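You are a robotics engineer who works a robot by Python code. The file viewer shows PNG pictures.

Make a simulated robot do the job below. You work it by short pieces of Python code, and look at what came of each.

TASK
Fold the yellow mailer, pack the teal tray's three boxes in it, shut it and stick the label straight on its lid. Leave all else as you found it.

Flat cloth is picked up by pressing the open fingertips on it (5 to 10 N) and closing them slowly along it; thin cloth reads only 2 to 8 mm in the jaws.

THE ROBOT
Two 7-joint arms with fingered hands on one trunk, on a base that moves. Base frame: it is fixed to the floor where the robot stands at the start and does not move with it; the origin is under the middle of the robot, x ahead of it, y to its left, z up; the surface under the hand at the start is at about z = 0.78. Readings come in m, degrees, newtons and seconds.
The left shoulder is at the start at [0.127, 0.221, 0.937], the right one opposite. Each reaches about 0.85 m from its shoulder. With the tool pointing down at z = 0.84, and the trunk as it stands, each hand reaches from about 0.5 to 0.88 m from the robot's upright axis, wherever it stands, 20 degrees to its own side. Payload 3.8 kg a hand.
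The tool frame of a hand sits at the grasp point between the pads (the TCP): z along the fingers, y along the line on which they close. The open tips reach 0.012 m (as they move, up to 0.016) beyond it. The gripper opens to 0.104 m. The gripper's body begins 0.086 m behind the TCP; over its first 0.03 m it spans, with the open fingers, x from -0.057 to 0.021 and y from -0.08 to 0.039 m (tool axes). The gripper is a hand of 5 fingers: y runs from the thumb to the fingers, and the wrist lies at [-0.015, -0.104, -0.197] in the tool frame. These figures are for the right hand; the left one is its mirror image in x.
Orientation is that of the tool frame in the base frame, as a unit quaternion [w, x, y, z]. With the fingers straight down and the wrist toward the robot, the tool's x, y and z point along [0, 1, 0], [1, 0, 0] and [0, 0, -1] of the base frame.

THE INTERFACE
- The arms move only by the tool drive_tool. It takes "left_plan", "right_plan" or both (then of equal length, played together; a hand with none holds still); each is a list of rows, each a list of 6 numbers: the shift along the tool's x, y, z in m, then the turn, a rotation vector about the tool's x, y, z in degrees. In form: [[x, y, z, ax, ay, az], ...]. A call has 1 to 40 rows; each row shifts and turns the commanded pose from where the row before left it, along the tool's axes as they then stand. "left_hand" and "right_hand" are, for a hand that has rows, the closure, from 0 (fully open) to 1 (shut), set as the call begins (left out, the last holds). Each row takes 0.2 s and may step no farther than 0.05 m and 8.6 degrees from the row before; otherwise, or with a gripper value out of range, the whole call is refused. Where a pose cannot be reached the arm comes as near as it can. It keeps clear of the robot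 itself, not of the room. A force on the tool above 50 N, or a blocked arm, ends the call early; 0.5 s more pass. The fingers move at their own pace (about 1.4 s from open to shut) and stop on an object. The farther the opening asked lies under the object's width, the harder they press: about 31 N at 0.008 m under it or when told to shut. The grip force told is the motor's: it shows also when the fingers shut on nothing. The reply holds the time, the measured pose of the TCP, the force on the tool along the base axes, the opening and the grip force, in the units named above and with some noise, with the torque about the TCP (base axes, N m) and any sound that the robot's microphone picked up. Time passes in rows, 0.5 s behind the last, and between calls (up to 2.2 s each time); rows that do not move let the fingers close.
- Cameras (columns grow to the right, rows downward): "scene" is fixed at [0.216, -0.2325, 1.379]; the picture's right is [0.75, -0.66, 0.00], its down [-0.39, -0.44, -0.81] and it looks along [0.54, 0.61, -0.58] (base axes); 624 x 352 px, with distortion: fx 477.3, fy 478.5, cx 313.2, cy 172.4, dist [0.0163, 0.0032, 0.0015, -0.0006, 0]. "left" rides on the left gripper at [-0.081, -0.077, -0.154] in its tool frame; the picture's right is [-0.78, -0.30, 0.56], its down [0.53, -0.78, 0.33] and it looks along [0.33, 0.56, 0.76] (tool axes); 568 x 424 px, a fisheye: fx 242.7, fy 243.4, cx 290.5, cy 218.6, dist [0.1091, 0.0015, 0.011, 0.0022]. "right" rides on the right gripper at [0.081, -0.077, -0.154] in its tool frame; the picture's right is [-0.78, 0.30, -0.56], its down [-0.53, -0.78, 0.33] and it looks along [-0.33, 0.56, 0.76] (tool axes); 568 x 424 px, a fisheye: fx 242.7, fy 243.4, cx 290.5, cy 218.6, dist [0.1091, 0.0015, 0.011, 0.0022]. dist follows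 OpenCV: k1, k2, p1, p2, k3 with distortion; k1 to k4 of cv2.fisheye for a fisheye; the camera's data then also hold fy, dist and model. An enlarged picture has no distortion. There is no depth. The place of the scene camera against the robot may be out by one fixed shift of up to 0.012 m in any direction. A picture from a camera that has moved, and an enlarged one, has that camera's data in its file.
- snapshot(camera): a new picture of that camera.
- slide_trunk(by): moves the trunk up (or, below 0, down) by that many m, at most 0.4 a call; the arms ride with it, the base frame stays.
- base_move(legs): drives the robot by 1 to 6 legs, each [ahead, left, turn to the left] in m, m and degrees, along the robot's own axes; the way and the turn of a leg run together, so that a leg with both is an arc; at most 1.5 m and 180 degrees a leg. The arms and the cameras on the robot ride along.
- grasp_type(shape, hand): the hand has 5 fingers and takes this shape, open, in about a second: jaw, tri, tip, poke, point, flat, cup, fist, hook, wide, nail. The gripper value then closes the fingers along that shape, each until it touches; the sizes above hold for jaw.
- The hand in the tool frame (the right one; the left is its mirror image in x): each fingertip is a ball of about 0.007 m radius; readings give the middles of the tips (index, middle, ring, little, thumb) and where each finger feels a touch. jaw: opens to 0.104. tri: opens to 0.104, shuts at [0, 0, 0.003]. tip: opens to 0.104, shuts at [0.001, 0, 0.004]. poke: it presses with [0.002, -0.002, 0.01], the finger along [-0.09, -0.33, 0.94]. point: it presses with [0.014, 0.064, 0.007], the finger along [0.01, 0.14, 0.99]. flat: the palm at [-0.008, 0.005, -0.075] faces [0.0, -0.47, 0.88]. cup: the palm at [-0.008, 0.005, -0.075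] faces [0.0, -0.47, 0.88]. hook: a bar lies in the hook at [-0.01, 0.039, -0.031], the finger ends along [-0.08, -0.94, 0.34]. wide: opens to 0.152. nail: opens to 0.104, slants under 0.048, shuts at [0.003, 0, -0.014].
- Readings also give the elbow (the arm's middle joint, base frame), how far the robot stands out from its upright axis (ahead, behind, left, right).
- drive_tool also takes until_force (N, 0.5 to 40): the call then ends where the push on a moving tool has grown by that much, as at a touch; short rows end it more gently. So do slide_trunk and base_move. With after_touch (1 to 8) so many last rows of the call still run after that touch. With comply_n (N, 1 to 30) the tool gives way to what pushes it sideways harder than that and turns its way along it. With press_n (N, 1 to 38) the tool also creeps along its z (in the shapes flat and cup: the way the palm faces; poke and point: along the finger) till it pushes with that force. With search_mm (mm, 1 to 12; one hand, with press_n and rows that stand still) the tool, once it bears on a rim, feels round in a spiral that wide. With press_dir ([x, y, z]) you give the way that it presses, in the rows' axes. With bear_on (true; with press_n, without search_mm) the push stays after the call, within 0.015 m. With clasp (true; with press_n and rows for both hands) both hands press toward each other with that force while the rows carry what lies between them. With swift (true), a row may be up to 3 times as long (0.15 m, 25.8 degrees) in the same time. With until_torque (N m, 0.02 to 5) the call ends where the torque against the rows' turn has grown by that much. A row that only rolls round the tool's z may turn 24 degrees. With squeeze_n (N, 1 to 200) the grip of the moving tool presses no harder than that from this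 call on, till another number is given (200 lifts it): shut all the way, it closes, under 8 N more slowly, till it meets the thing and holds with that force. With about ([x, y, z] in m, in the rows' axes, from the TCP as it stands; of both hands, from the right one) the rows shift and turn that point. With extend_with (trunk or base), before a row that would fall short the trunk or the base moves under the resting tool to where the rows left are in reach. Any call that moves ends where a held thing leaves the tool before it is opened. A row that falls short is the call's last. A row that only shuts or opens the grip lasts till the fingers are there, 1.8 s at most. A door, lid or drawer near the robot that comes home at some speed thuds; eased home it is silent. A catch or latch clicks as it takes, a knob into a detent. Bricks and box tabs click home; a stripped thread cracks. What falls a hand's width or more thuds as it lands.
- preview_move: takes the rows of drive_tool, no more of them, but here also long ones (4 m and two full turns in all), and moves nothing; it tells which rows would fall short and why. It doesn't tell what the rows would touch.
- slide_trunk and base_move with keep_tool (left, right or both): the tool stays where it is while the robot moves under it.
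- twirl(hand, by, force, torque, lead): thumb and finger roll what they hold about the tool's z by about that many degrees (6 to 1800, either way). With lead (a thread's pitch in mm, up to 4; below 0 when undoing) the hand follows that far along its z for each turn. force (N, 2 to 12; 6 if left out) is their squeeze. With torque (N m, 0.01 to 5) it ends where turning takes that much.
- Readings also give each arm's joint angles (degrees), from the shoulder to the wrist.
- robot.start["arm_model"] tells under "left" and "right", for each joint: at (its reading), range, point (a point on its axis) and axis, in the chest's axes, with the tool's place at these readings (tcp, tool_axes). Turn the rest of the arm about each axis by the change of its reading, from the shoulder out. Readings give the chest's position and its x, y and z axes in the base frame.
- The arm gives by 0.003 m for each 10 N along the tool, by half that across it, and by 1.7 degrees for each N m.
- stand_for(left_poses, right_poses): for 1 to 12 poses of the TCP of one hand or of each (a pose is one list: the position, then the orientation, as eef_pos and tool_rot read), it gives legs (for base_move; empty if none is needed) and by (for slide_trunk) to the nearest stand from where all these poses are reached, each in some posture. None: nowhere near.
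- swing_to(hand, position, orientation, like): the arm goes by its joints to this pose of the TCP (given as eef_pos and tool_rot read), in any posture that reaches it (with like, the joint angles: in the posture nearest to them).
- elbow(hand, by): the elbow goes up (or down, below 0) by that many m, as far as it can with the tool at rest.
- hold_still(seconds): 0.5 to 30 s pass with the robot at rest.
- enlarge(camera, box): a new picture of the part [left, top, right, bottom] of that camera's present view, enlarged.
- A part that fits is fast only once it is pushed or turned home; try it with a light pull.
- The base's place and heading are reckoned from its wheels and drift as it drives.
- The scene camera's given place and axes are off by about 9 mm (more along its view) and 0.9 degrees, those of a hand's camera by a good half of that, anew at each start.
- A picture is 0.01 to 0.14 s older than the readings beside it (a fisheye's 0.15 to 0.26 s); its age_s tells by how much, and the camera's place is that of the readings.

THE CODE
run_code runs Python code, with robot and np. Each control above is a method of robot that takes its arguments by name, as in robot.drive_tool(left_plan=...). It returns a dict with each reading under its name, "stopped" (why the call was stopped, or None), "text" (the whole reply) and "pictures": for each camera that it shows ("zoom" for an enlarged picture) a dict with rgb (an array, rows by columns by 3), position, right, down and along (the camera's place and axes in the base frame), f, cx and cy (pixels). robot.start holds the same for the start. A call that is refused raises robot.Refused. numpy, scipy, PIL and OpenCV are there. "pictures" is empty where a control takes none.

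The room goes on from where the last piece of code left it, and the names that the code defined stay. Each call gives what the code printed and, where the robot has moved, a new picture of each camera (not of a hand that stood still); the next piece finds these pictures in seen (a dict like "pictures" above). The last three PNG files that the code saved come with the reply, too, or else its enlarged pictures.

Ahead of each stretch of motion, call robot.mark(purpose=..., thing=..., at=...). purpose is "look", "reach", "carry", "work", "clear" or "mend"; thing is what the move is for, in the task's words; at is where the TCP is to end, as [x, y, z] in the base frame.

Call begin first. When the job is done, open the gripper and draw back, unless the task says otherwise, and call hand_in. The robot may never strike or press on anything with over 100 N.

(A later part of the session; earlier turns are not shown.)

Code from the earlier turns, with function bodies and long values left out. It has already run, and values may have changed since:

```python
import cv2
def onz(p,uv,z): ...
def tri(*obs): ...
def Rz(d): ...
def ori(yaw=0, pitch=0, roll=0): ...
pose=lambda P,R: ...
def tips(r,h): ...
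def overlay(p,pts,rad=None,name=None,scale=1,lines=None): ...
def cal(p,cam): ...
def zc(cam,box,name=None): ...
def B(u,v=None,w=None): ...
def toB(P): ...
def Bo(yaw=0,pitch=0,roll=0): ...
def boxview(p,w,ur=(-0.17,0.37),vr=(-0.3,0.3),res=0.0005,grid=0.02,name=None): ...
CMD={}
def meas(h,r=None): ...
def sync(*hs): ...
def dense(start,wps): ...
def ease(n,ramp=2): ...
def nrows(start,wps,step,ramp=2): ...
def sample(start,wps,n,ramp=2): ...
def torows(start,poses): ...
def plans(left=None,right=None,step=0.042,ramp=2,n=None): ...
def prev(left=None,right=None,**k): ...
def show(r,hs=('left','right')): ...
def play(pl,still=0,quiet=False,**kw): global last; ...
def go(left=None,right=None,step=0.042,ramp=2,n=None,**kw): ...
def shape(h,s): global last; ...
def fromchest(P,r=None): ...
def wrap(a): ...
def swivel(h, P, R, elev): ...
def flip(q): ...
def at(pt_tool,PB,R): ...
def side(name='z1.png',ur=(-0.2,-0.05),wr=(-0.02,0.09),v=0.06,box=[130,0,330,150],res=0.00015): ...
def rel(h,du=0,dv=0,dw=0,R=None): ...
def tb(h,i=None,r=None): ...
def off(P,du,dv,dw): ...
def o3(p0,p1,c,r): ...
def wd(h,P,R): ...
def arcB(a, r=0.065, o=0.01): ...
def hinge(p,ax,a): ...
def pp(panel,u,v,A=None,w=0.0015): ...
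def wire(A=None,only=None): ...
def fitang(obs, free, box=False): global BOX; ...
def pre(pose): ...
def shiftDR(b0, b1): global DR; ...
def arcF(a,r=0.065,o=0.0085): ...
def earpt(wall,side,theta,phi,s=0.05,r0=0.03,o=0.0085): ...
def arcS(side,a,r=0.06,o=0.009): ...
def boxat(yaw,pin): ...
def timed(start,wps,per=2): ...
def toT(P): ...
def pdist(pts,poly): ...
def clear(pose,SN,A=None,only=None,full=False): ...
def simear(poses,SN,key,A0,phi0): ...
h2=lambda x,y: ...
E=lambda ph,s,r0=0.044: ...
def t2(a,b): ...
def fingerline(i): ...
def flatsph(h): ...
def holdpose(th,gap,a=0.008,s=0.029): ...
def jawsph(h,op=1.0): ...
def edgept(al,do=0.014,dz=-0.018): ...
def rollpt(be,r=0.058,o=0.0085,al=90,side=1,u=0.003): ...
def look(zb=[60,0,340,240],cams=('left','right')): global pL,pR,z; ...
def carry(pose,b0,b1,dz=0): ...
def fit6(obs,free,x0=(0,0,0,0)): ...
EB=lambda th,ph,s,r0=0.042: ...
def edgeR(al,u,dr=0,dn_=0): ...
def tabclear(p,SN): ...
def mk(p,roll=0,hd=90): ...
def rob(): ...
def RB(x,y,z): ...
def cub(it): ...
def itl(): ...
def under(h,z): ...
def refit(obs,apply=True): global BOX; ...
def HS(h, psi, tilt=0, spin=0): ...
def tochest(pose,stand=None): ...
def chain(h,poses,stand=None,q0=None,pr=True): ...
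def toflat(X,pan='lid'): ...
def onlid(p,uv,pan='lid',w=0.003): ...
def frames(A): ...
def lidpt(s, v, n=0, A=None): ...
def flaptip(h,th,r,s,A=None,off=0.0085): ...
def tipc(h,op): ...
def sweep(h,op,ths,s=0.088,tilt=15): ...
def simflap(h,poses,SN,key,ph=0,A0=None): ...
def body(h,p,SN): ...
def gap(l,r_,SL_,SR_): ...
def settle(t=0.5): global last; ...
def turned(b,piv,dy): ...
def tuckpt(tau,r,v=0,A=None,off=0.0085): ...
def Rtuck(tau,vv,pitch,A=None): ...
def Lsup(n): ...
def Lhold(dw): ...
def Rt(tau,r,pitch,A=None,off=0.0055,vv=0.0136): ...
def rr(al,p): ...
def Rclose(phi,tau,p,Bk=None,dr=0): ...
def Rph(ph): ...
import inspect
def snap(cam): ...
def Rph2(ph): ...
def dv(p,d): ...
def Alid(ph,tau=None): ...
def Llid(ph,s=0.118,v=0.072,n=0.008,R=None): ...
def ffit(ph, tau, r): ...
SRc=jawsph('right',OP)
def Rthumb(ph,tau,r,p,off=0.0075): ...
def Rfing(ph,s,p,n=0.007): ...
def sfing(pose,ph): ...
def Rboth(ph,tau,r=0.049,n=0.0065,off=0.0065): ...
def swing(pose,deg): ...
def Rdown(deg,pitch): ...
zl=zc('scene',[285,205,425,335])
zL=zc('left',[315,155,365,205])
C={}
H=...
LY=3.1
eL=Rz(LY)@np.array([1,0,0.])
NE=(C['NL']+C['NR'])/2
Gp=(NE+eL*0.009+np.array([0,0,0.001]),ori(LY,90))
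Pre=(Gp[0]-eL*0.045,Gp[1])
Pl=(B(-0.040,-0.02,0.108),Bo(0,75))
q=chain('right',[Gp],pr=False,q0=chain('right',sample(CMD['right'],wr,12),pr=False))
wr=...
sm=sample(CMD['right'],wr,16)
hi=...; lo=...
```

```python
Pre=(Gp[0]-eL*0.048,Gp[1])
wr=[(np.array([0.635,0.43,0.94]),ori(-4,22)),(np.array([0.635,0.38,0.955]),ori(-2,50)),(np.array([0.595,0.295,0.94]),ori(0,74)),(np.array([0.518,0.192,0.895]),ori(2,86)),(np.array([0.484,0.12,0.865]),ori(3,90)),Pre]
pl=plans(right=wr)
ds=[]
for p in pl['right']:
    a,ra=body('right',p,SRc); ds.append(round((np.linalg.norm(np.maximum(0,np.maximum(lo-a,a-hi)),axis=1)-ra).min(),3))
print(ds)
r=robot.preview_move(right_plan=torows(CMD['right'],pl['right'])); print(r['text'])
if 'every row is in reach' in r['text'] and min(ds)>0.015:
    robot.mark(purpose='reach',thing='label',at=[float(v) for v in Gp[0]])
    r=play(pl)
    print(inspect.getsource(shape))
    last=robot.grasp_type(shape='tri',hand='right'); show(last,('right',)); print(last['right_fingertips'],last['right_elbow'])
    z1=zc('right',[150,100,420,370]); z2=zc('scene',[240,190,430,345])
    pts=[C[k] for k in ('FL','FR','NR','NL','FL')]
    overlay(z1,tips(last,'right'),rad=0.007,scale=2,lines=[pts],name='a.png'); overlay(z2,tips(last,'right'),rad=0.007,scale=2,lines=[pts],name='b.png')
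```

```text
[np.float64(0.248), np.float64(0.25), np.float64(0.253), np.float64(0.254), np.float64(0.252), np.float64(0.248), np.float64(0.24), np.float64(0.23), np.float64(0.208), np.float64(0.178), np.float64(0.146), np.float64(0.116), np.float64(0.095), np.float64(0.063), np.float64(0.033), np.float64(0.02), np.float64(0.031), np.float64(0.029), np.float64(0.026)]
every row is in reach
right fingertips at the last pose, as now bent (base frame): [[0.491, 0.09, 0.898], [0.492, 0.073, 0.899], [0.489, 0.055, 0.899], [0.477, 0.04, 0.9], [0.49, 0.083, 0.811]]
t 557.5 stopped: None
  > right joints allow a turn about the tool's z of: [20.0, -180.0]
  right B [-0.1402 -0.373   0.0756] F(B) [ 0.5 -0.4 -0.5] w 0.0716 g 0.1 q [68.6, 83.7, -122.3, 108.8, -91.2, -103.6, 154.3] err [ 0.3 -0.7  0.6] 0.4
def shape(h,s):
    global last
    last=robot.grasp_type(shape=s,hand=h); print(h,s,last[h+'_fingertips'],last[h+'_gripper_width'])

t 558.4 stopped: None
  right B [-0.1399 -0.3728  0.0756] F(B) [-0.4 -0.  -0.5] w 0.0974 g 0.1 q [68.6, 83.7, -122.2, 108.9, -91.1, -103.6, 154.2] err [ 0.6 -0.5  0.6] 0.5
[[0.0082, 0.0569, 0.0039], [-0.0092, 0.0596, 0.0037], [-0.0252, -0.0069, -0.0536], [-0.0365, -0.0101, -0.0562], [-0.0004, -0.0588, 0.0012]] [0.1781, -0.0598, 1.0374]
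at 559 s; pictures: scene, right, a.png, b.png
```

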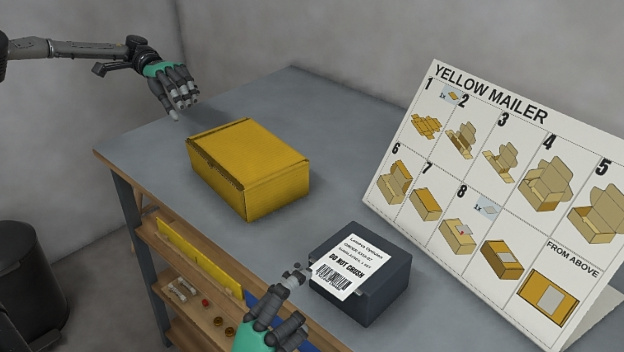

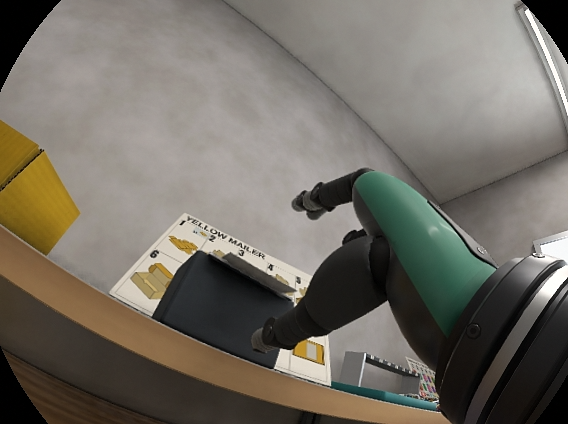

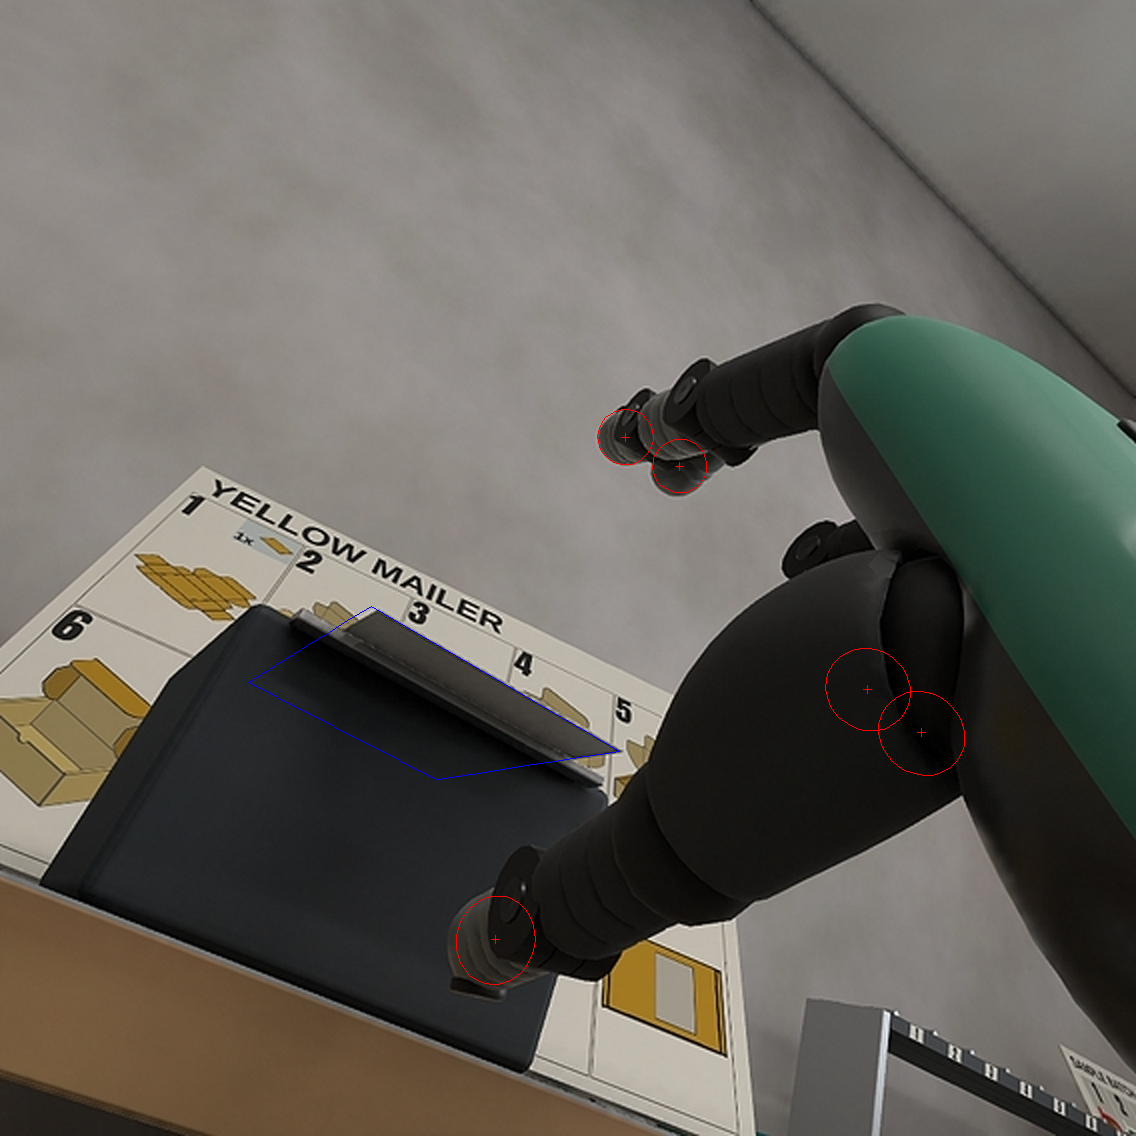

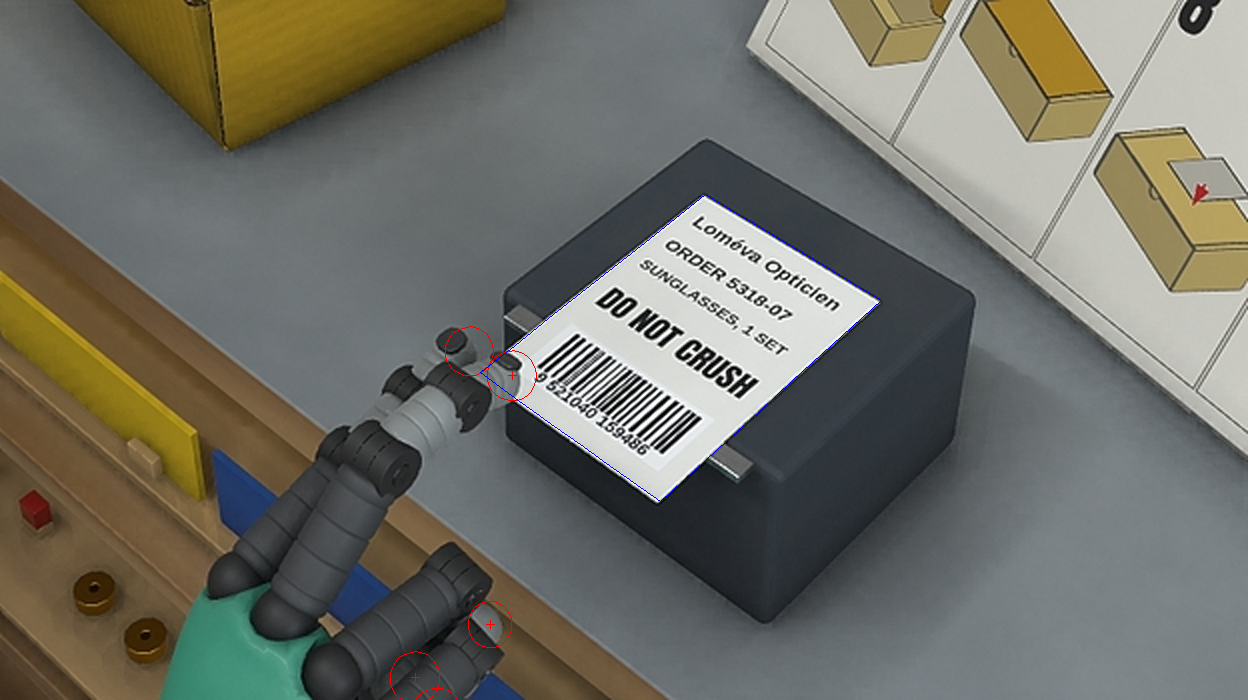

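```python
for k,a,b,c in [('NR',(556,519),(806,254),(620,751)),('NL',(342,365),(868,272),(377,611))]:
    print(k,tri((zl,h2(*a)),(zL,h2(*b)),(z1,h2(*c))),tri((zL,h2(*b)),(z1,h2(*c))))
zb=zc('scene',[175,105,320,232]); zbL=zc('left',[240,180,390,330]); zbR=zc('right',[0,100,120,270])
ln=wire(only=['lid','F'])
overlay(zb,[],scale=2,lines=ln,name='a.png');overlay(zbL,[],scale=2,lines=ln,name='b.png');overlay(zbR,[],scale=2,lines=ln,name='c.png');
```

```text
NR (array([0.5298, 0.048 , 0.8535]), [0.0008, 0.0009, 0.0001]) (array([0.5306, 0.0474, 0.8538]), [0.0, 0.0])
NL (array([0.5254, 0.1231, 0.8539]), [0.0012, 0.0008, 0.0009]) (array([0.5262, 0.1221, 0.8539]), [0.0001, 0.0001])
at 561 s; pictures: a.png, b.png, c.png
```

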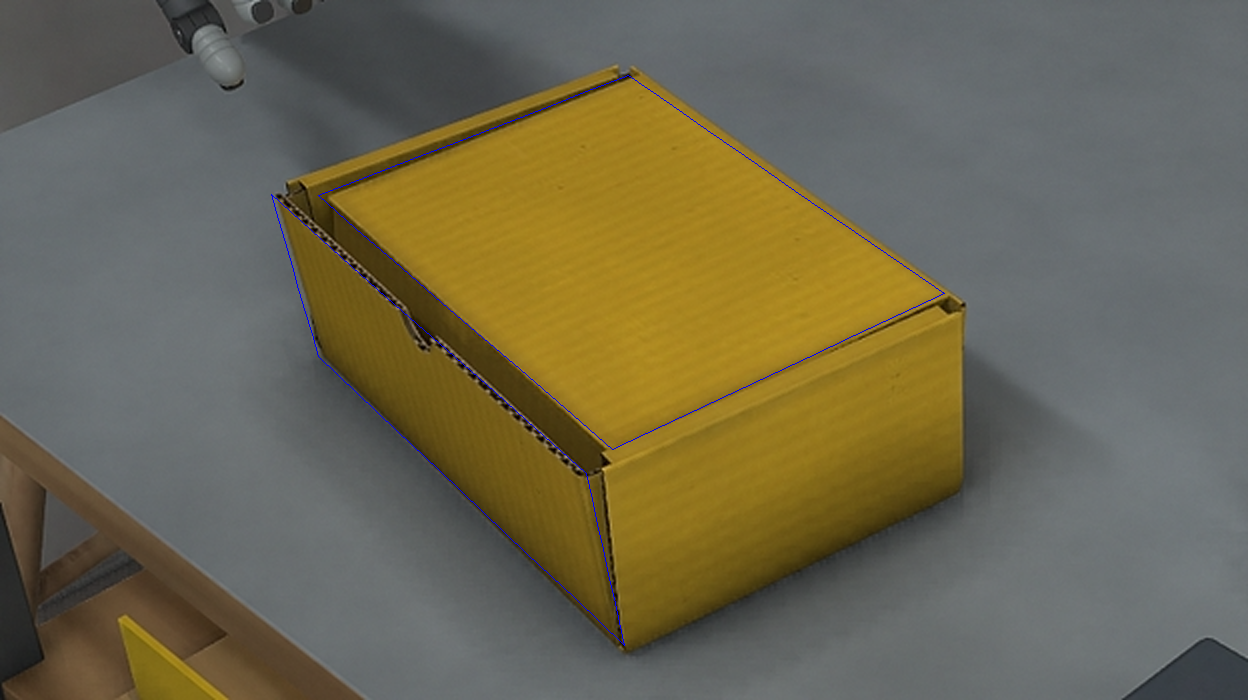

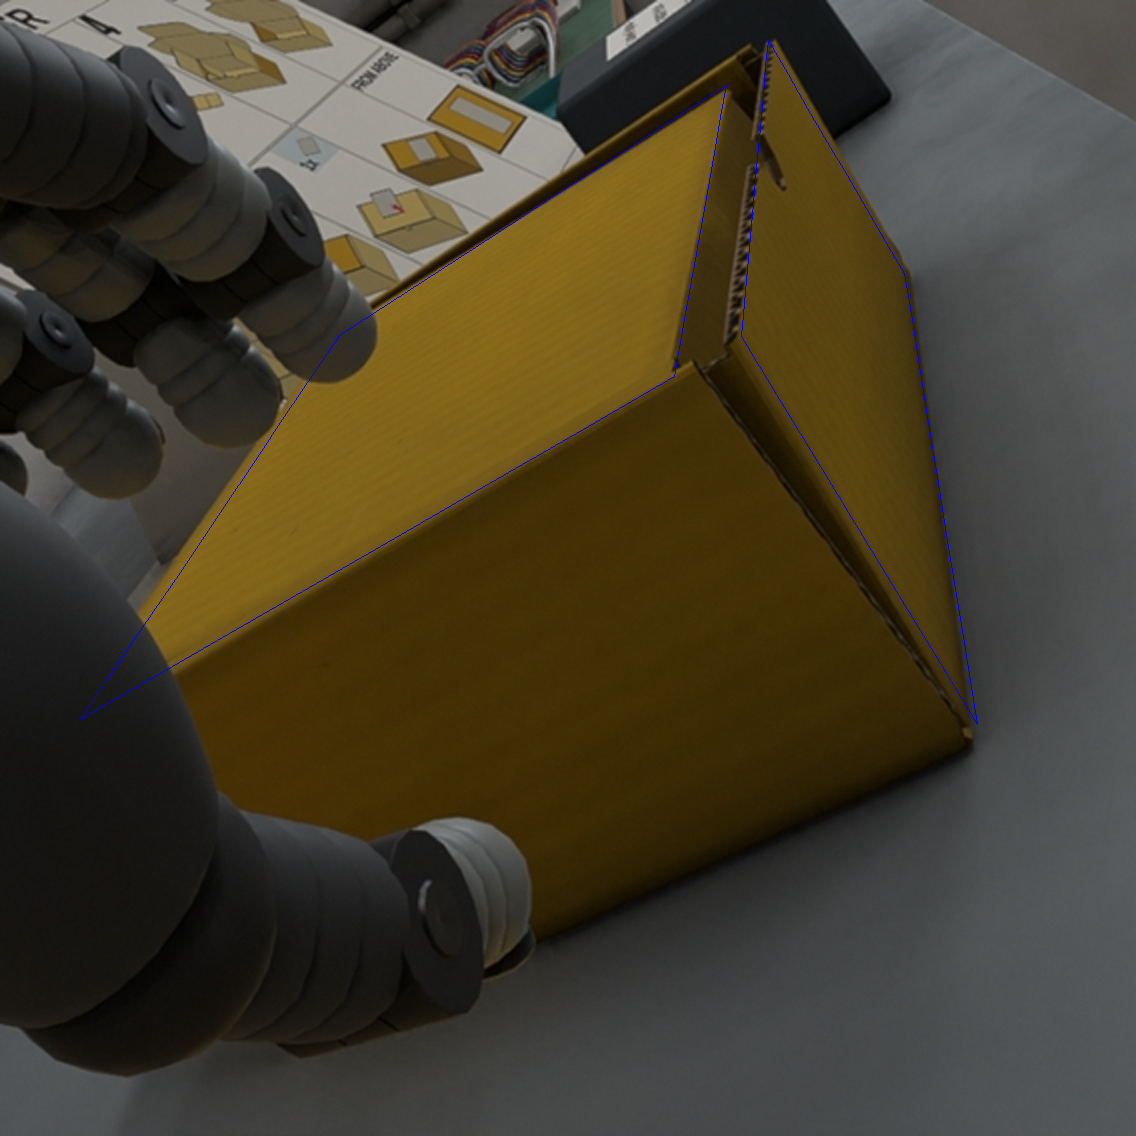

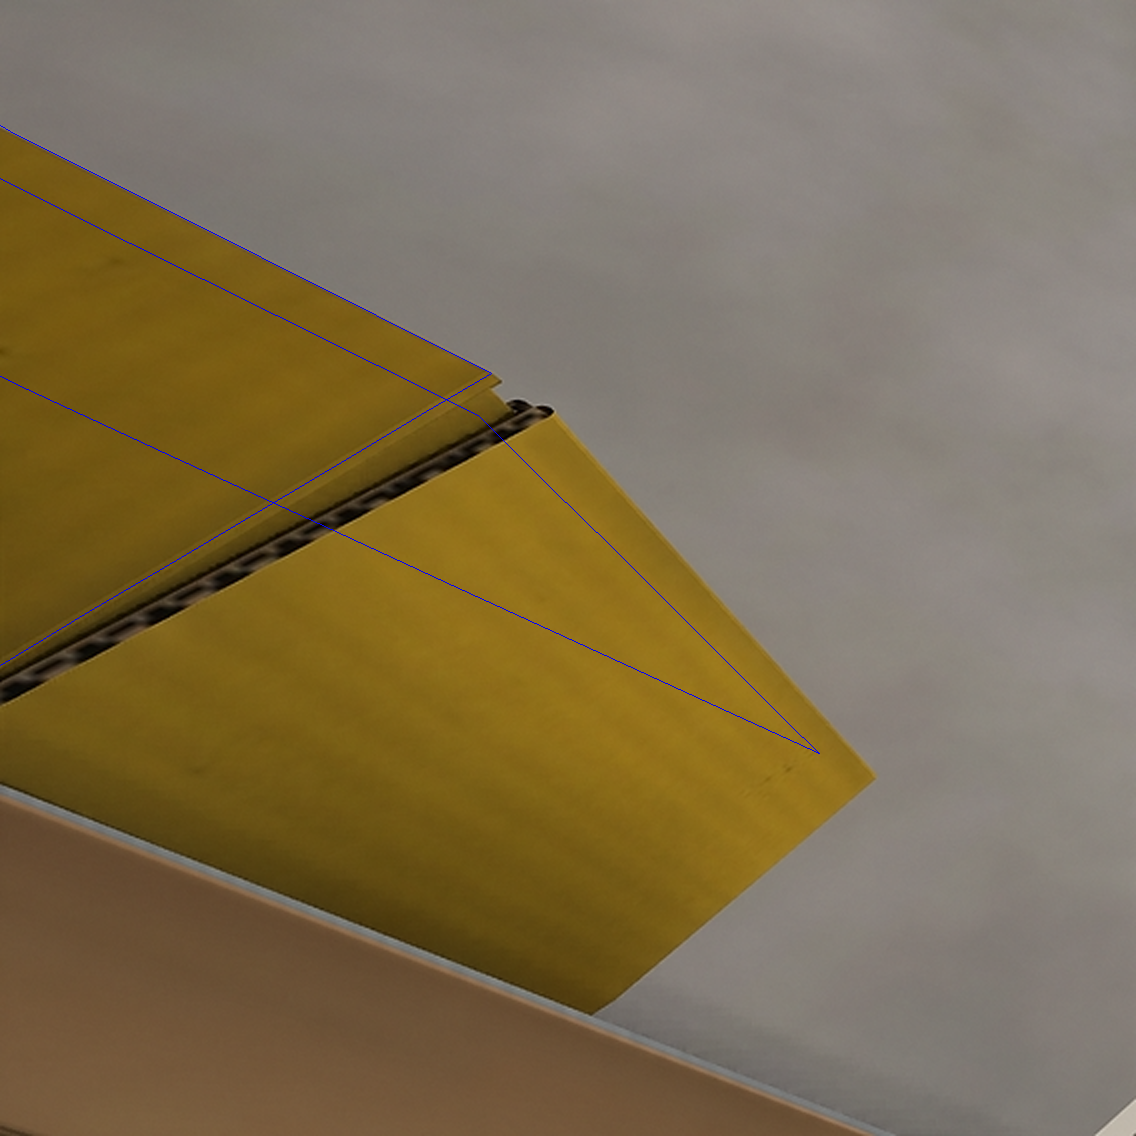

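```python
NE=np.array([0.5283,0.0850,0.8539])
Gp=(NE+eL*0.0088+np.array([0,0,0.0002]),ori(LY,90))
robot.mark(purpose='reach',thing='label',at=[float(v) for v in Gp[0]])
r=go(right=[Gp],step=0.012,right_hand=0.72,still=1)
print(np.round(tips(last,'right'),4),last['right_fingertips'])
z1=zc('right',[190,190,350,350]); z2=zc('scene',[280,220,400,320])
overlay(z1,[],scale=2,lines=[pts],name='a.png'); overlay(z2,[],scale=2,lines=[pts],name='b.png');
```

```text
t 563.7 stopped: None
  > right joints allow a turn about the tool's z of: [20.0, -180.0]
  right B [-0.094  -0.3689  0.0742] F(B) [ 0.5 -0.7 -0.5] w 0.0291 g 0.1 q [70.0, 79.3, -118.5, 103.2, -87.0, -99.2, 156.1] err [-1.6 -1.8  0.1] 0.3
[[0.5394 0.0929 0.8755]
 [0.538  0.0752 0.8761]
 [0.4826 0.0558 0.8469]
 [0.4761 0.0442 0.8459]
 [0.5384 0.0835 0.832 ]] [[0.0088, 0.0213, 0.0044], [-0.0088, 0.0219, 0.0021], [-0.0253, -0.0075, -0.0541], [-0.0365, -0.0086, -0.0612], [-0.0004, -0.0222, 0.003]]
at 564 s; pictures: scene, right, a.png, b.png
```

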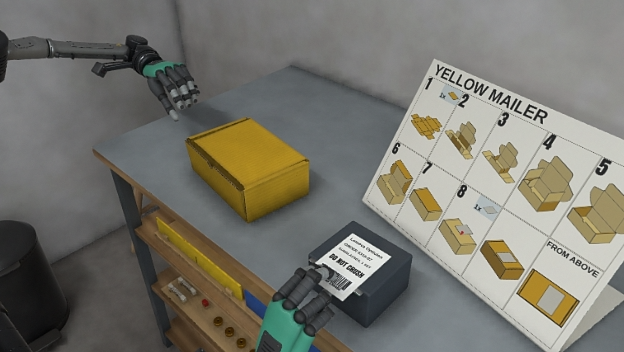

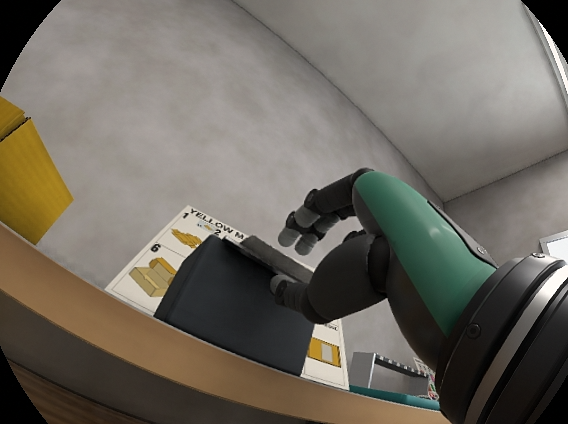

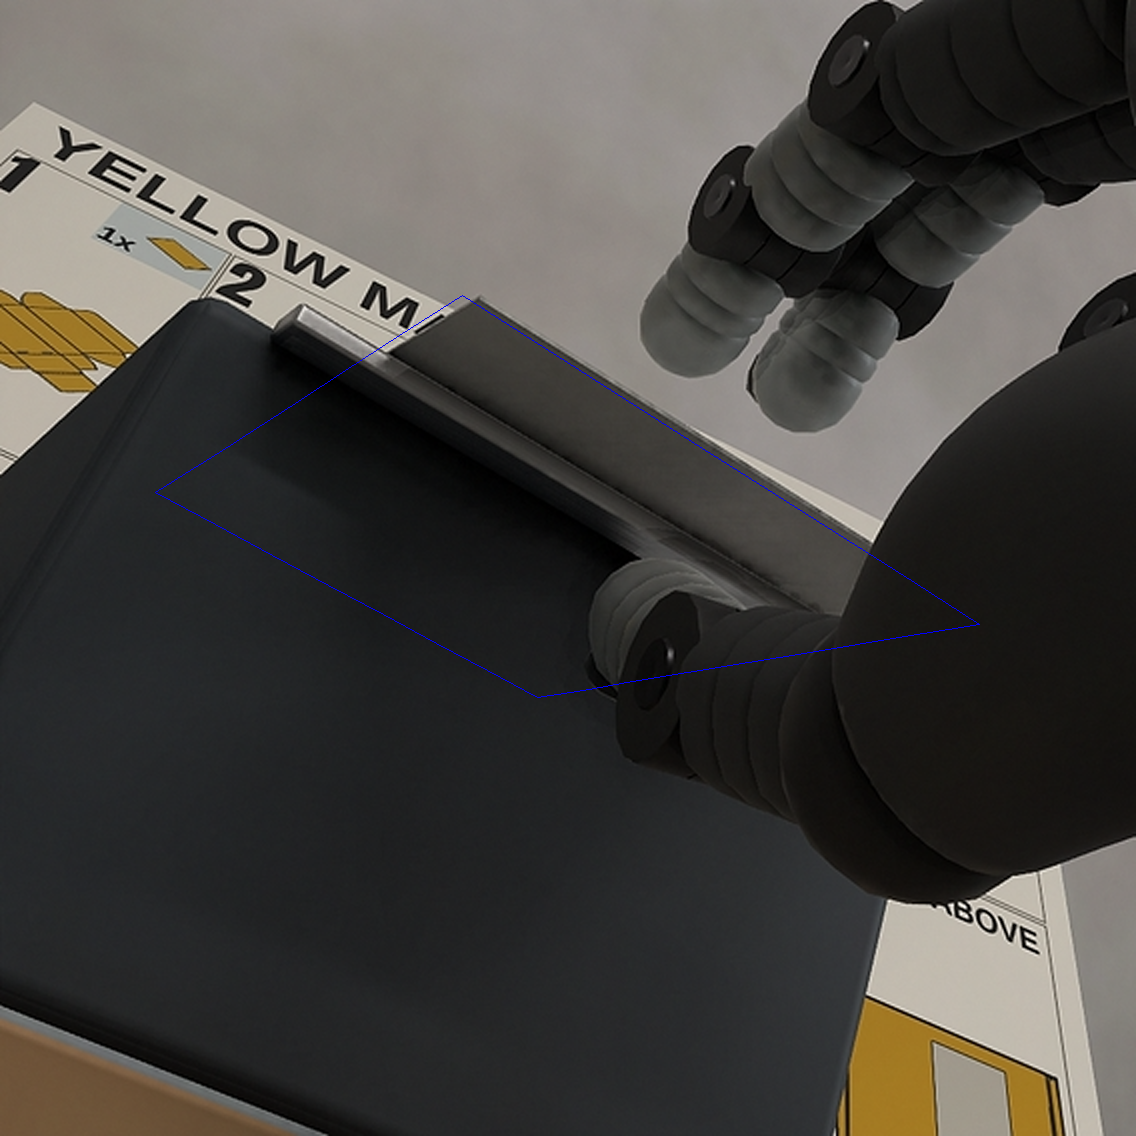

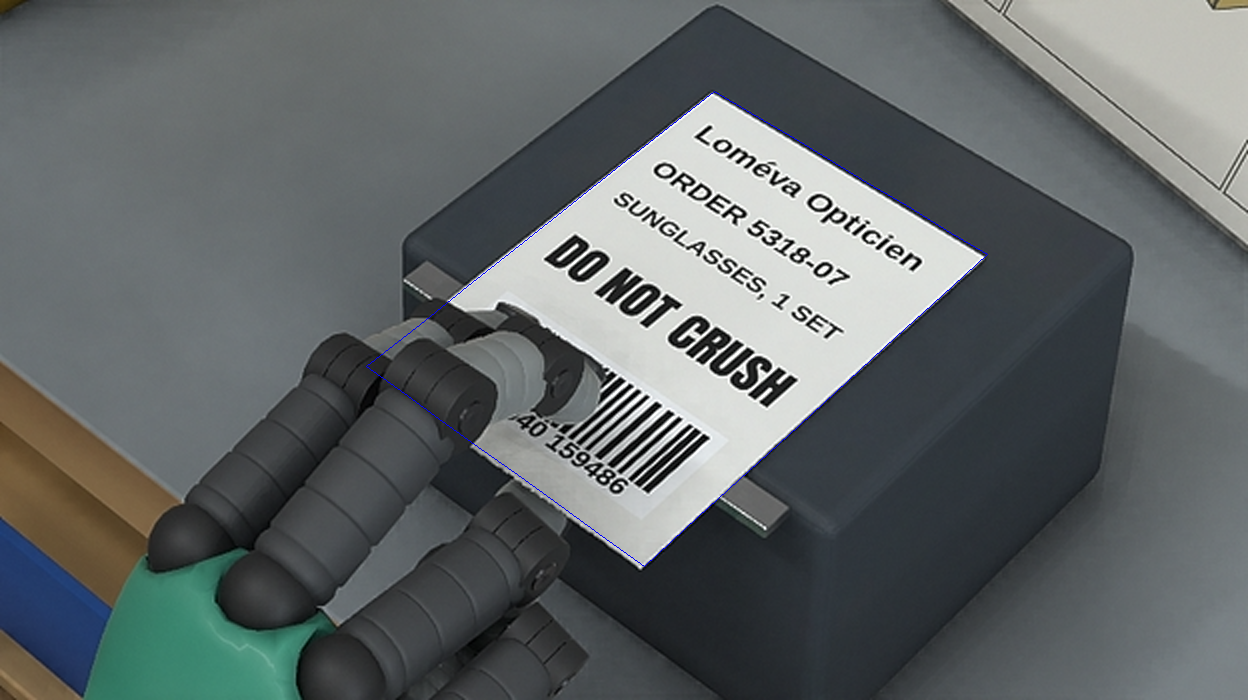

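```python
r=play({'right':[]},still=4,right_hand=1,squeeze_n=12)
print(np.round(tips(last,'right'),4),last['right_fingertips'])
z1=zc('right',[190,190,350,350]); z2=zc('scene',[280,220,400,320]); z3=zc('left',[315,155,365,205])
overlay(z1,[],scale=2,lines=[pts],name='a.png'); overlay(z2,[],scale=2,lines=[pts],name='b.png'); overlay(z3,[],scale=2,lines=[pts],name='c.png');
```

```text
t 566.1 stopped: None
  > left_mean force: [-0.11, -0.09, -0.01]
  > right_mean force: [0.18, 0.06, 0.75]
  > right_touch: [[0.008, -0.0002, 0.0039], [-0.0103, 0.0009, 0.0029], -, -, [-0.0003, 0.0, 0.0018]]
  > right joints allow a turn about the tool's z of: [20.0, -180.0]
  right B [-0.0938 -0.3684  0.0747] F(B) [1.  0.8 1.4] w 0.0004 g 11.9 q [70.1, 79.3, -118.5, 103.3, -87.0, -99.2, 156.1] err [-1.4 -1.3  0.6] 0.5
[[0.5393 0.0927 0.861 ]
 [0.5387 0.075  0.8598]
 [0.4744 0.0579 0.8472]
 [0.4695 0.0452 0.847 ]
 [0.5376 0.0842 0.8492]] [[0.0082, 0.0063, 0.0041], [-0.0094, 0.0051, 0.0026], [-0.0235, -0.0078, -0.0624], [-0.0359, -0.008, -0.0678], [-0.0002, -0.0055, 0.002]]
at 566 s; pictures: scene, right, a.png, b.png, c.png
```

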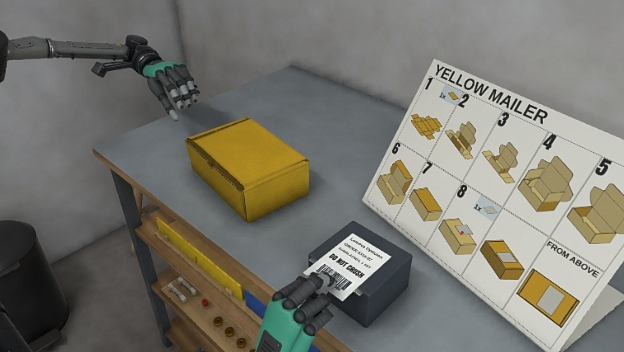

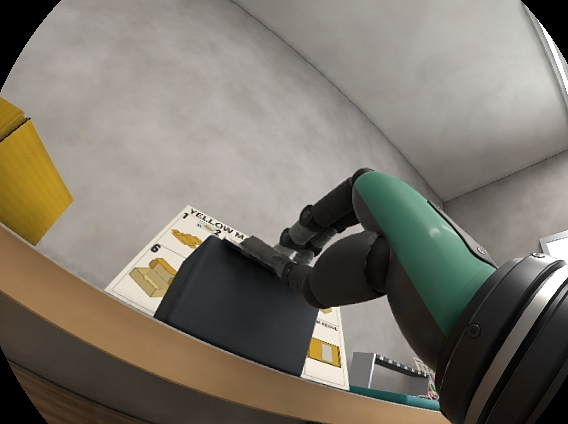

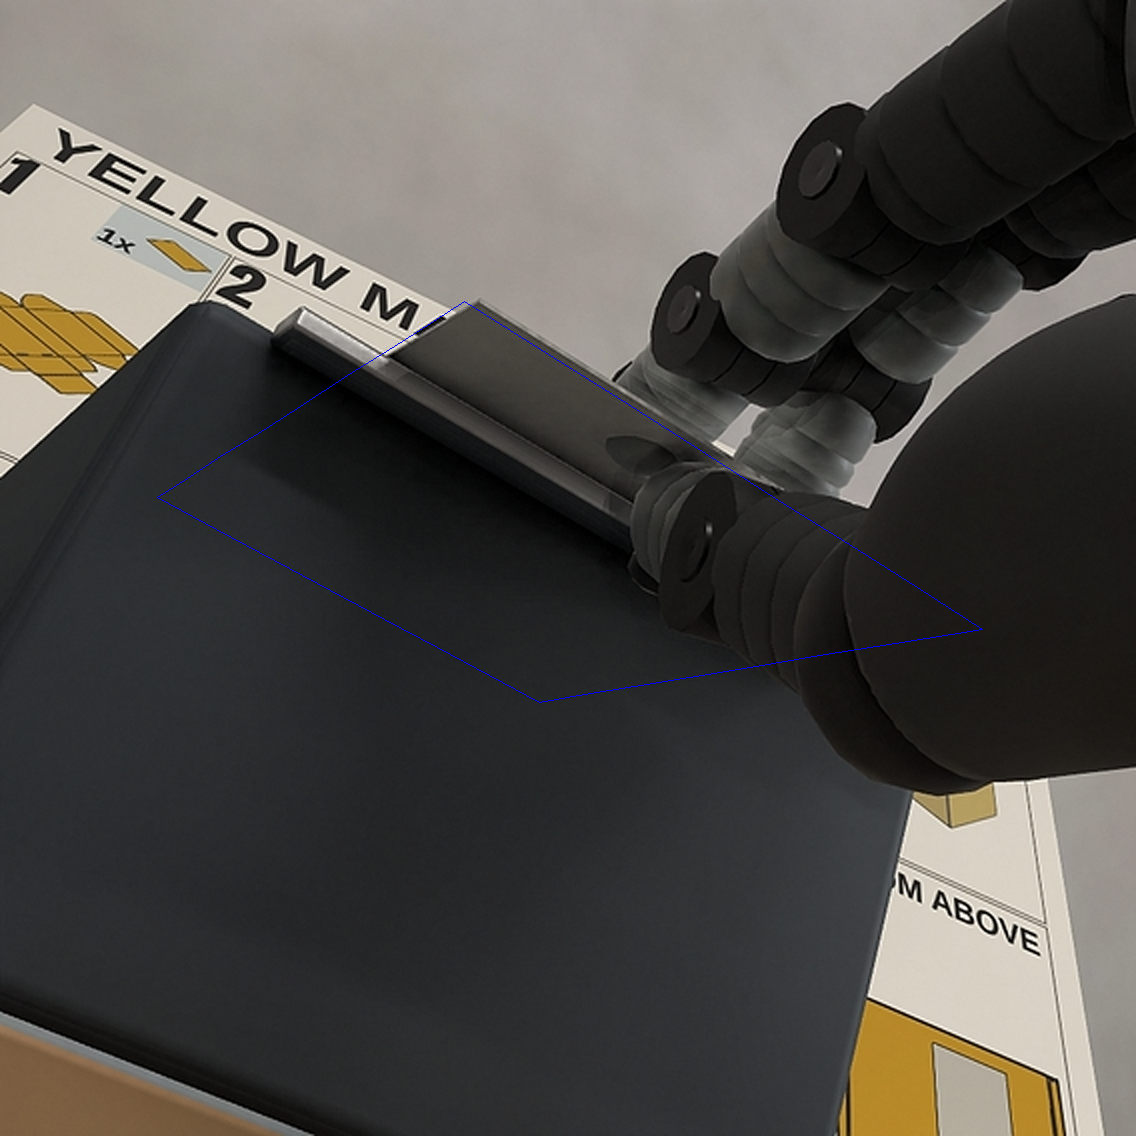

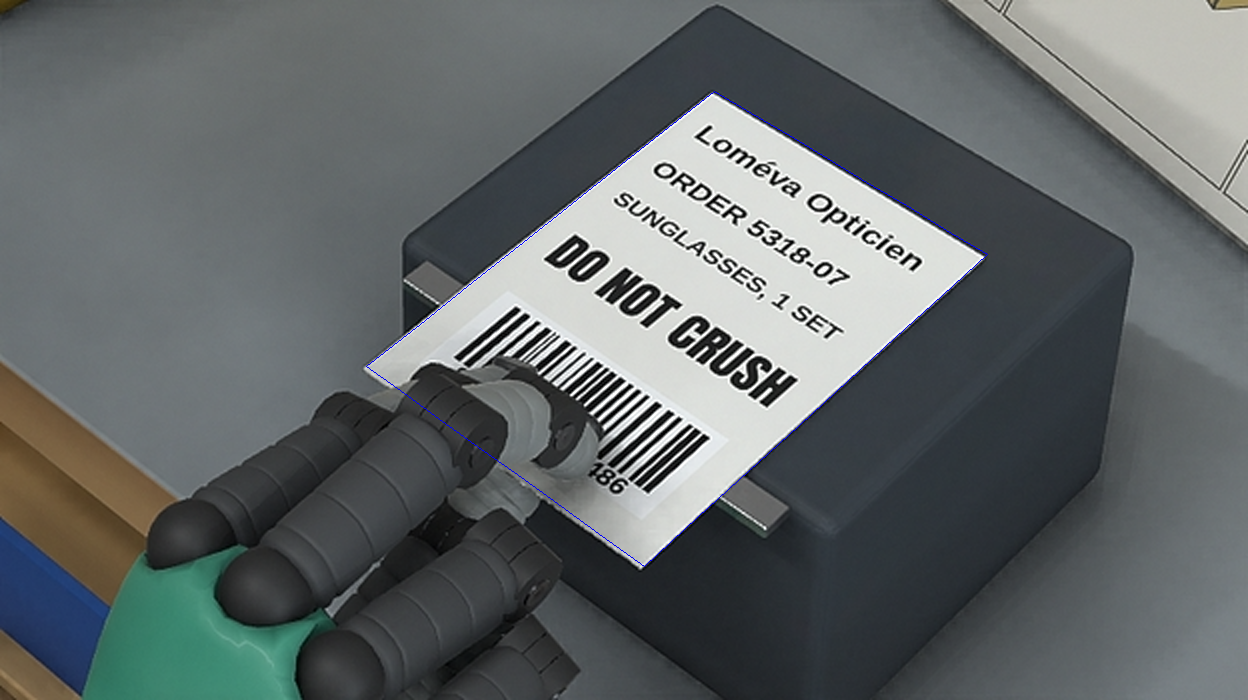

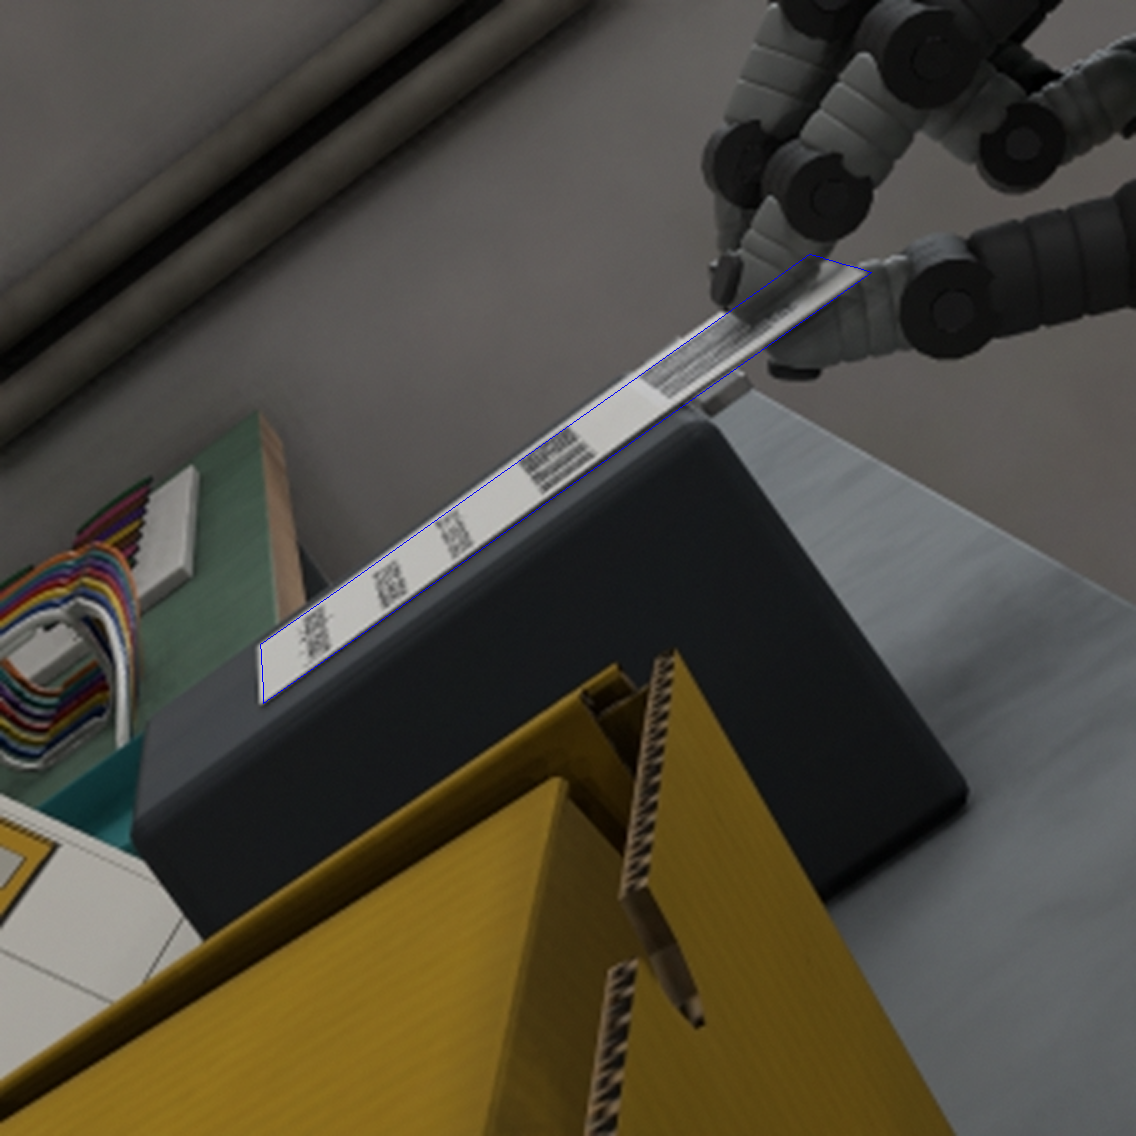

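```python
GM=meas('right'); LT={k:GM[1].T@(C[k]+np.array([0.0005,-0.0012,0])-GM[0]) for k in C}; print(LT)
P0=CMD['right']
wps=[(P0[0]-eL*0.006+np.array([0,0,0.004]),P0[1]),(P0[0]-eL*0.020+np.array([0,0,0.020]),P0[1])]
robot.mark(purpose='carry',thing='label',at=[float(v) for v in wps[-1][0]])
r=go(right=wps,step=0.005,until_force=7,still=2)
print(last['right_fingertips'])
def lab(pose=None): 
    P,R=pose or meas('right'); return [P+R@LT[k] for k in ('FL','FR','NR','NL','FL')]
z1=zc('right',[190,190,350,350]); z2=zc('scene',[265,210,400,320]); z3=zc('left',[315,150,370,205])
overlay(z1,[],scale=2,lines=[lab()],name='a.png'); overlay(z2,[],scale=2,lines=[lab()],name='b.png'); overlay(z3,[],scale=2,lines=[lab()],name='c.png');
```

```text
{'FL': array([0.0396, 0.0007, 0.1063]), 'FR': array([-0.0364,  0.0003,  0.1072]), 'NR': array([-0.0371, -0.0013, -0.0069]), 'NL': array([ 0.0391, -0.0007, -0.0077])}
t 567.4 stopped: stopped in row 4 (right hand): the force on the tool changed by as much as was asked; the commanded pose now lies on the row's line, as far along as the tool got
  > right_touch: [[0.008, -0.0004, 0.0039], [-0.0098, 0.0003, 0.0026], -, -, [0.0001, -0.0004, 0.0024]]
  > right joints allow a turn about the tool's z of: [20.0, -180.0]
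  > stopped in row 4 (right hand): the force on the tool changed by as much as was asked; the commanded pose now lies on the row's line, as far along as the tool got
  right B [-0.097  -0.369   0.0765] F(B) [ 0.4 -0.7  0.6] w 0.0004 g 12.5 q [69.8, 80.0, -118.3, 104.0, -87.4, -99.3, 156.0] err [0. 0. 0.] 0.0
[[0.0082, 0.0063, 0.0041], [-0.0094, 0.0051, 0.0026], [-0.0256, -0.0057, -0.0655], [-0.036, -0.0046, -0.0707], [-0.0002, -0.0055, 0.002]]
at 567 s; pictures: scene, right, a.png, b.png, c.png
```

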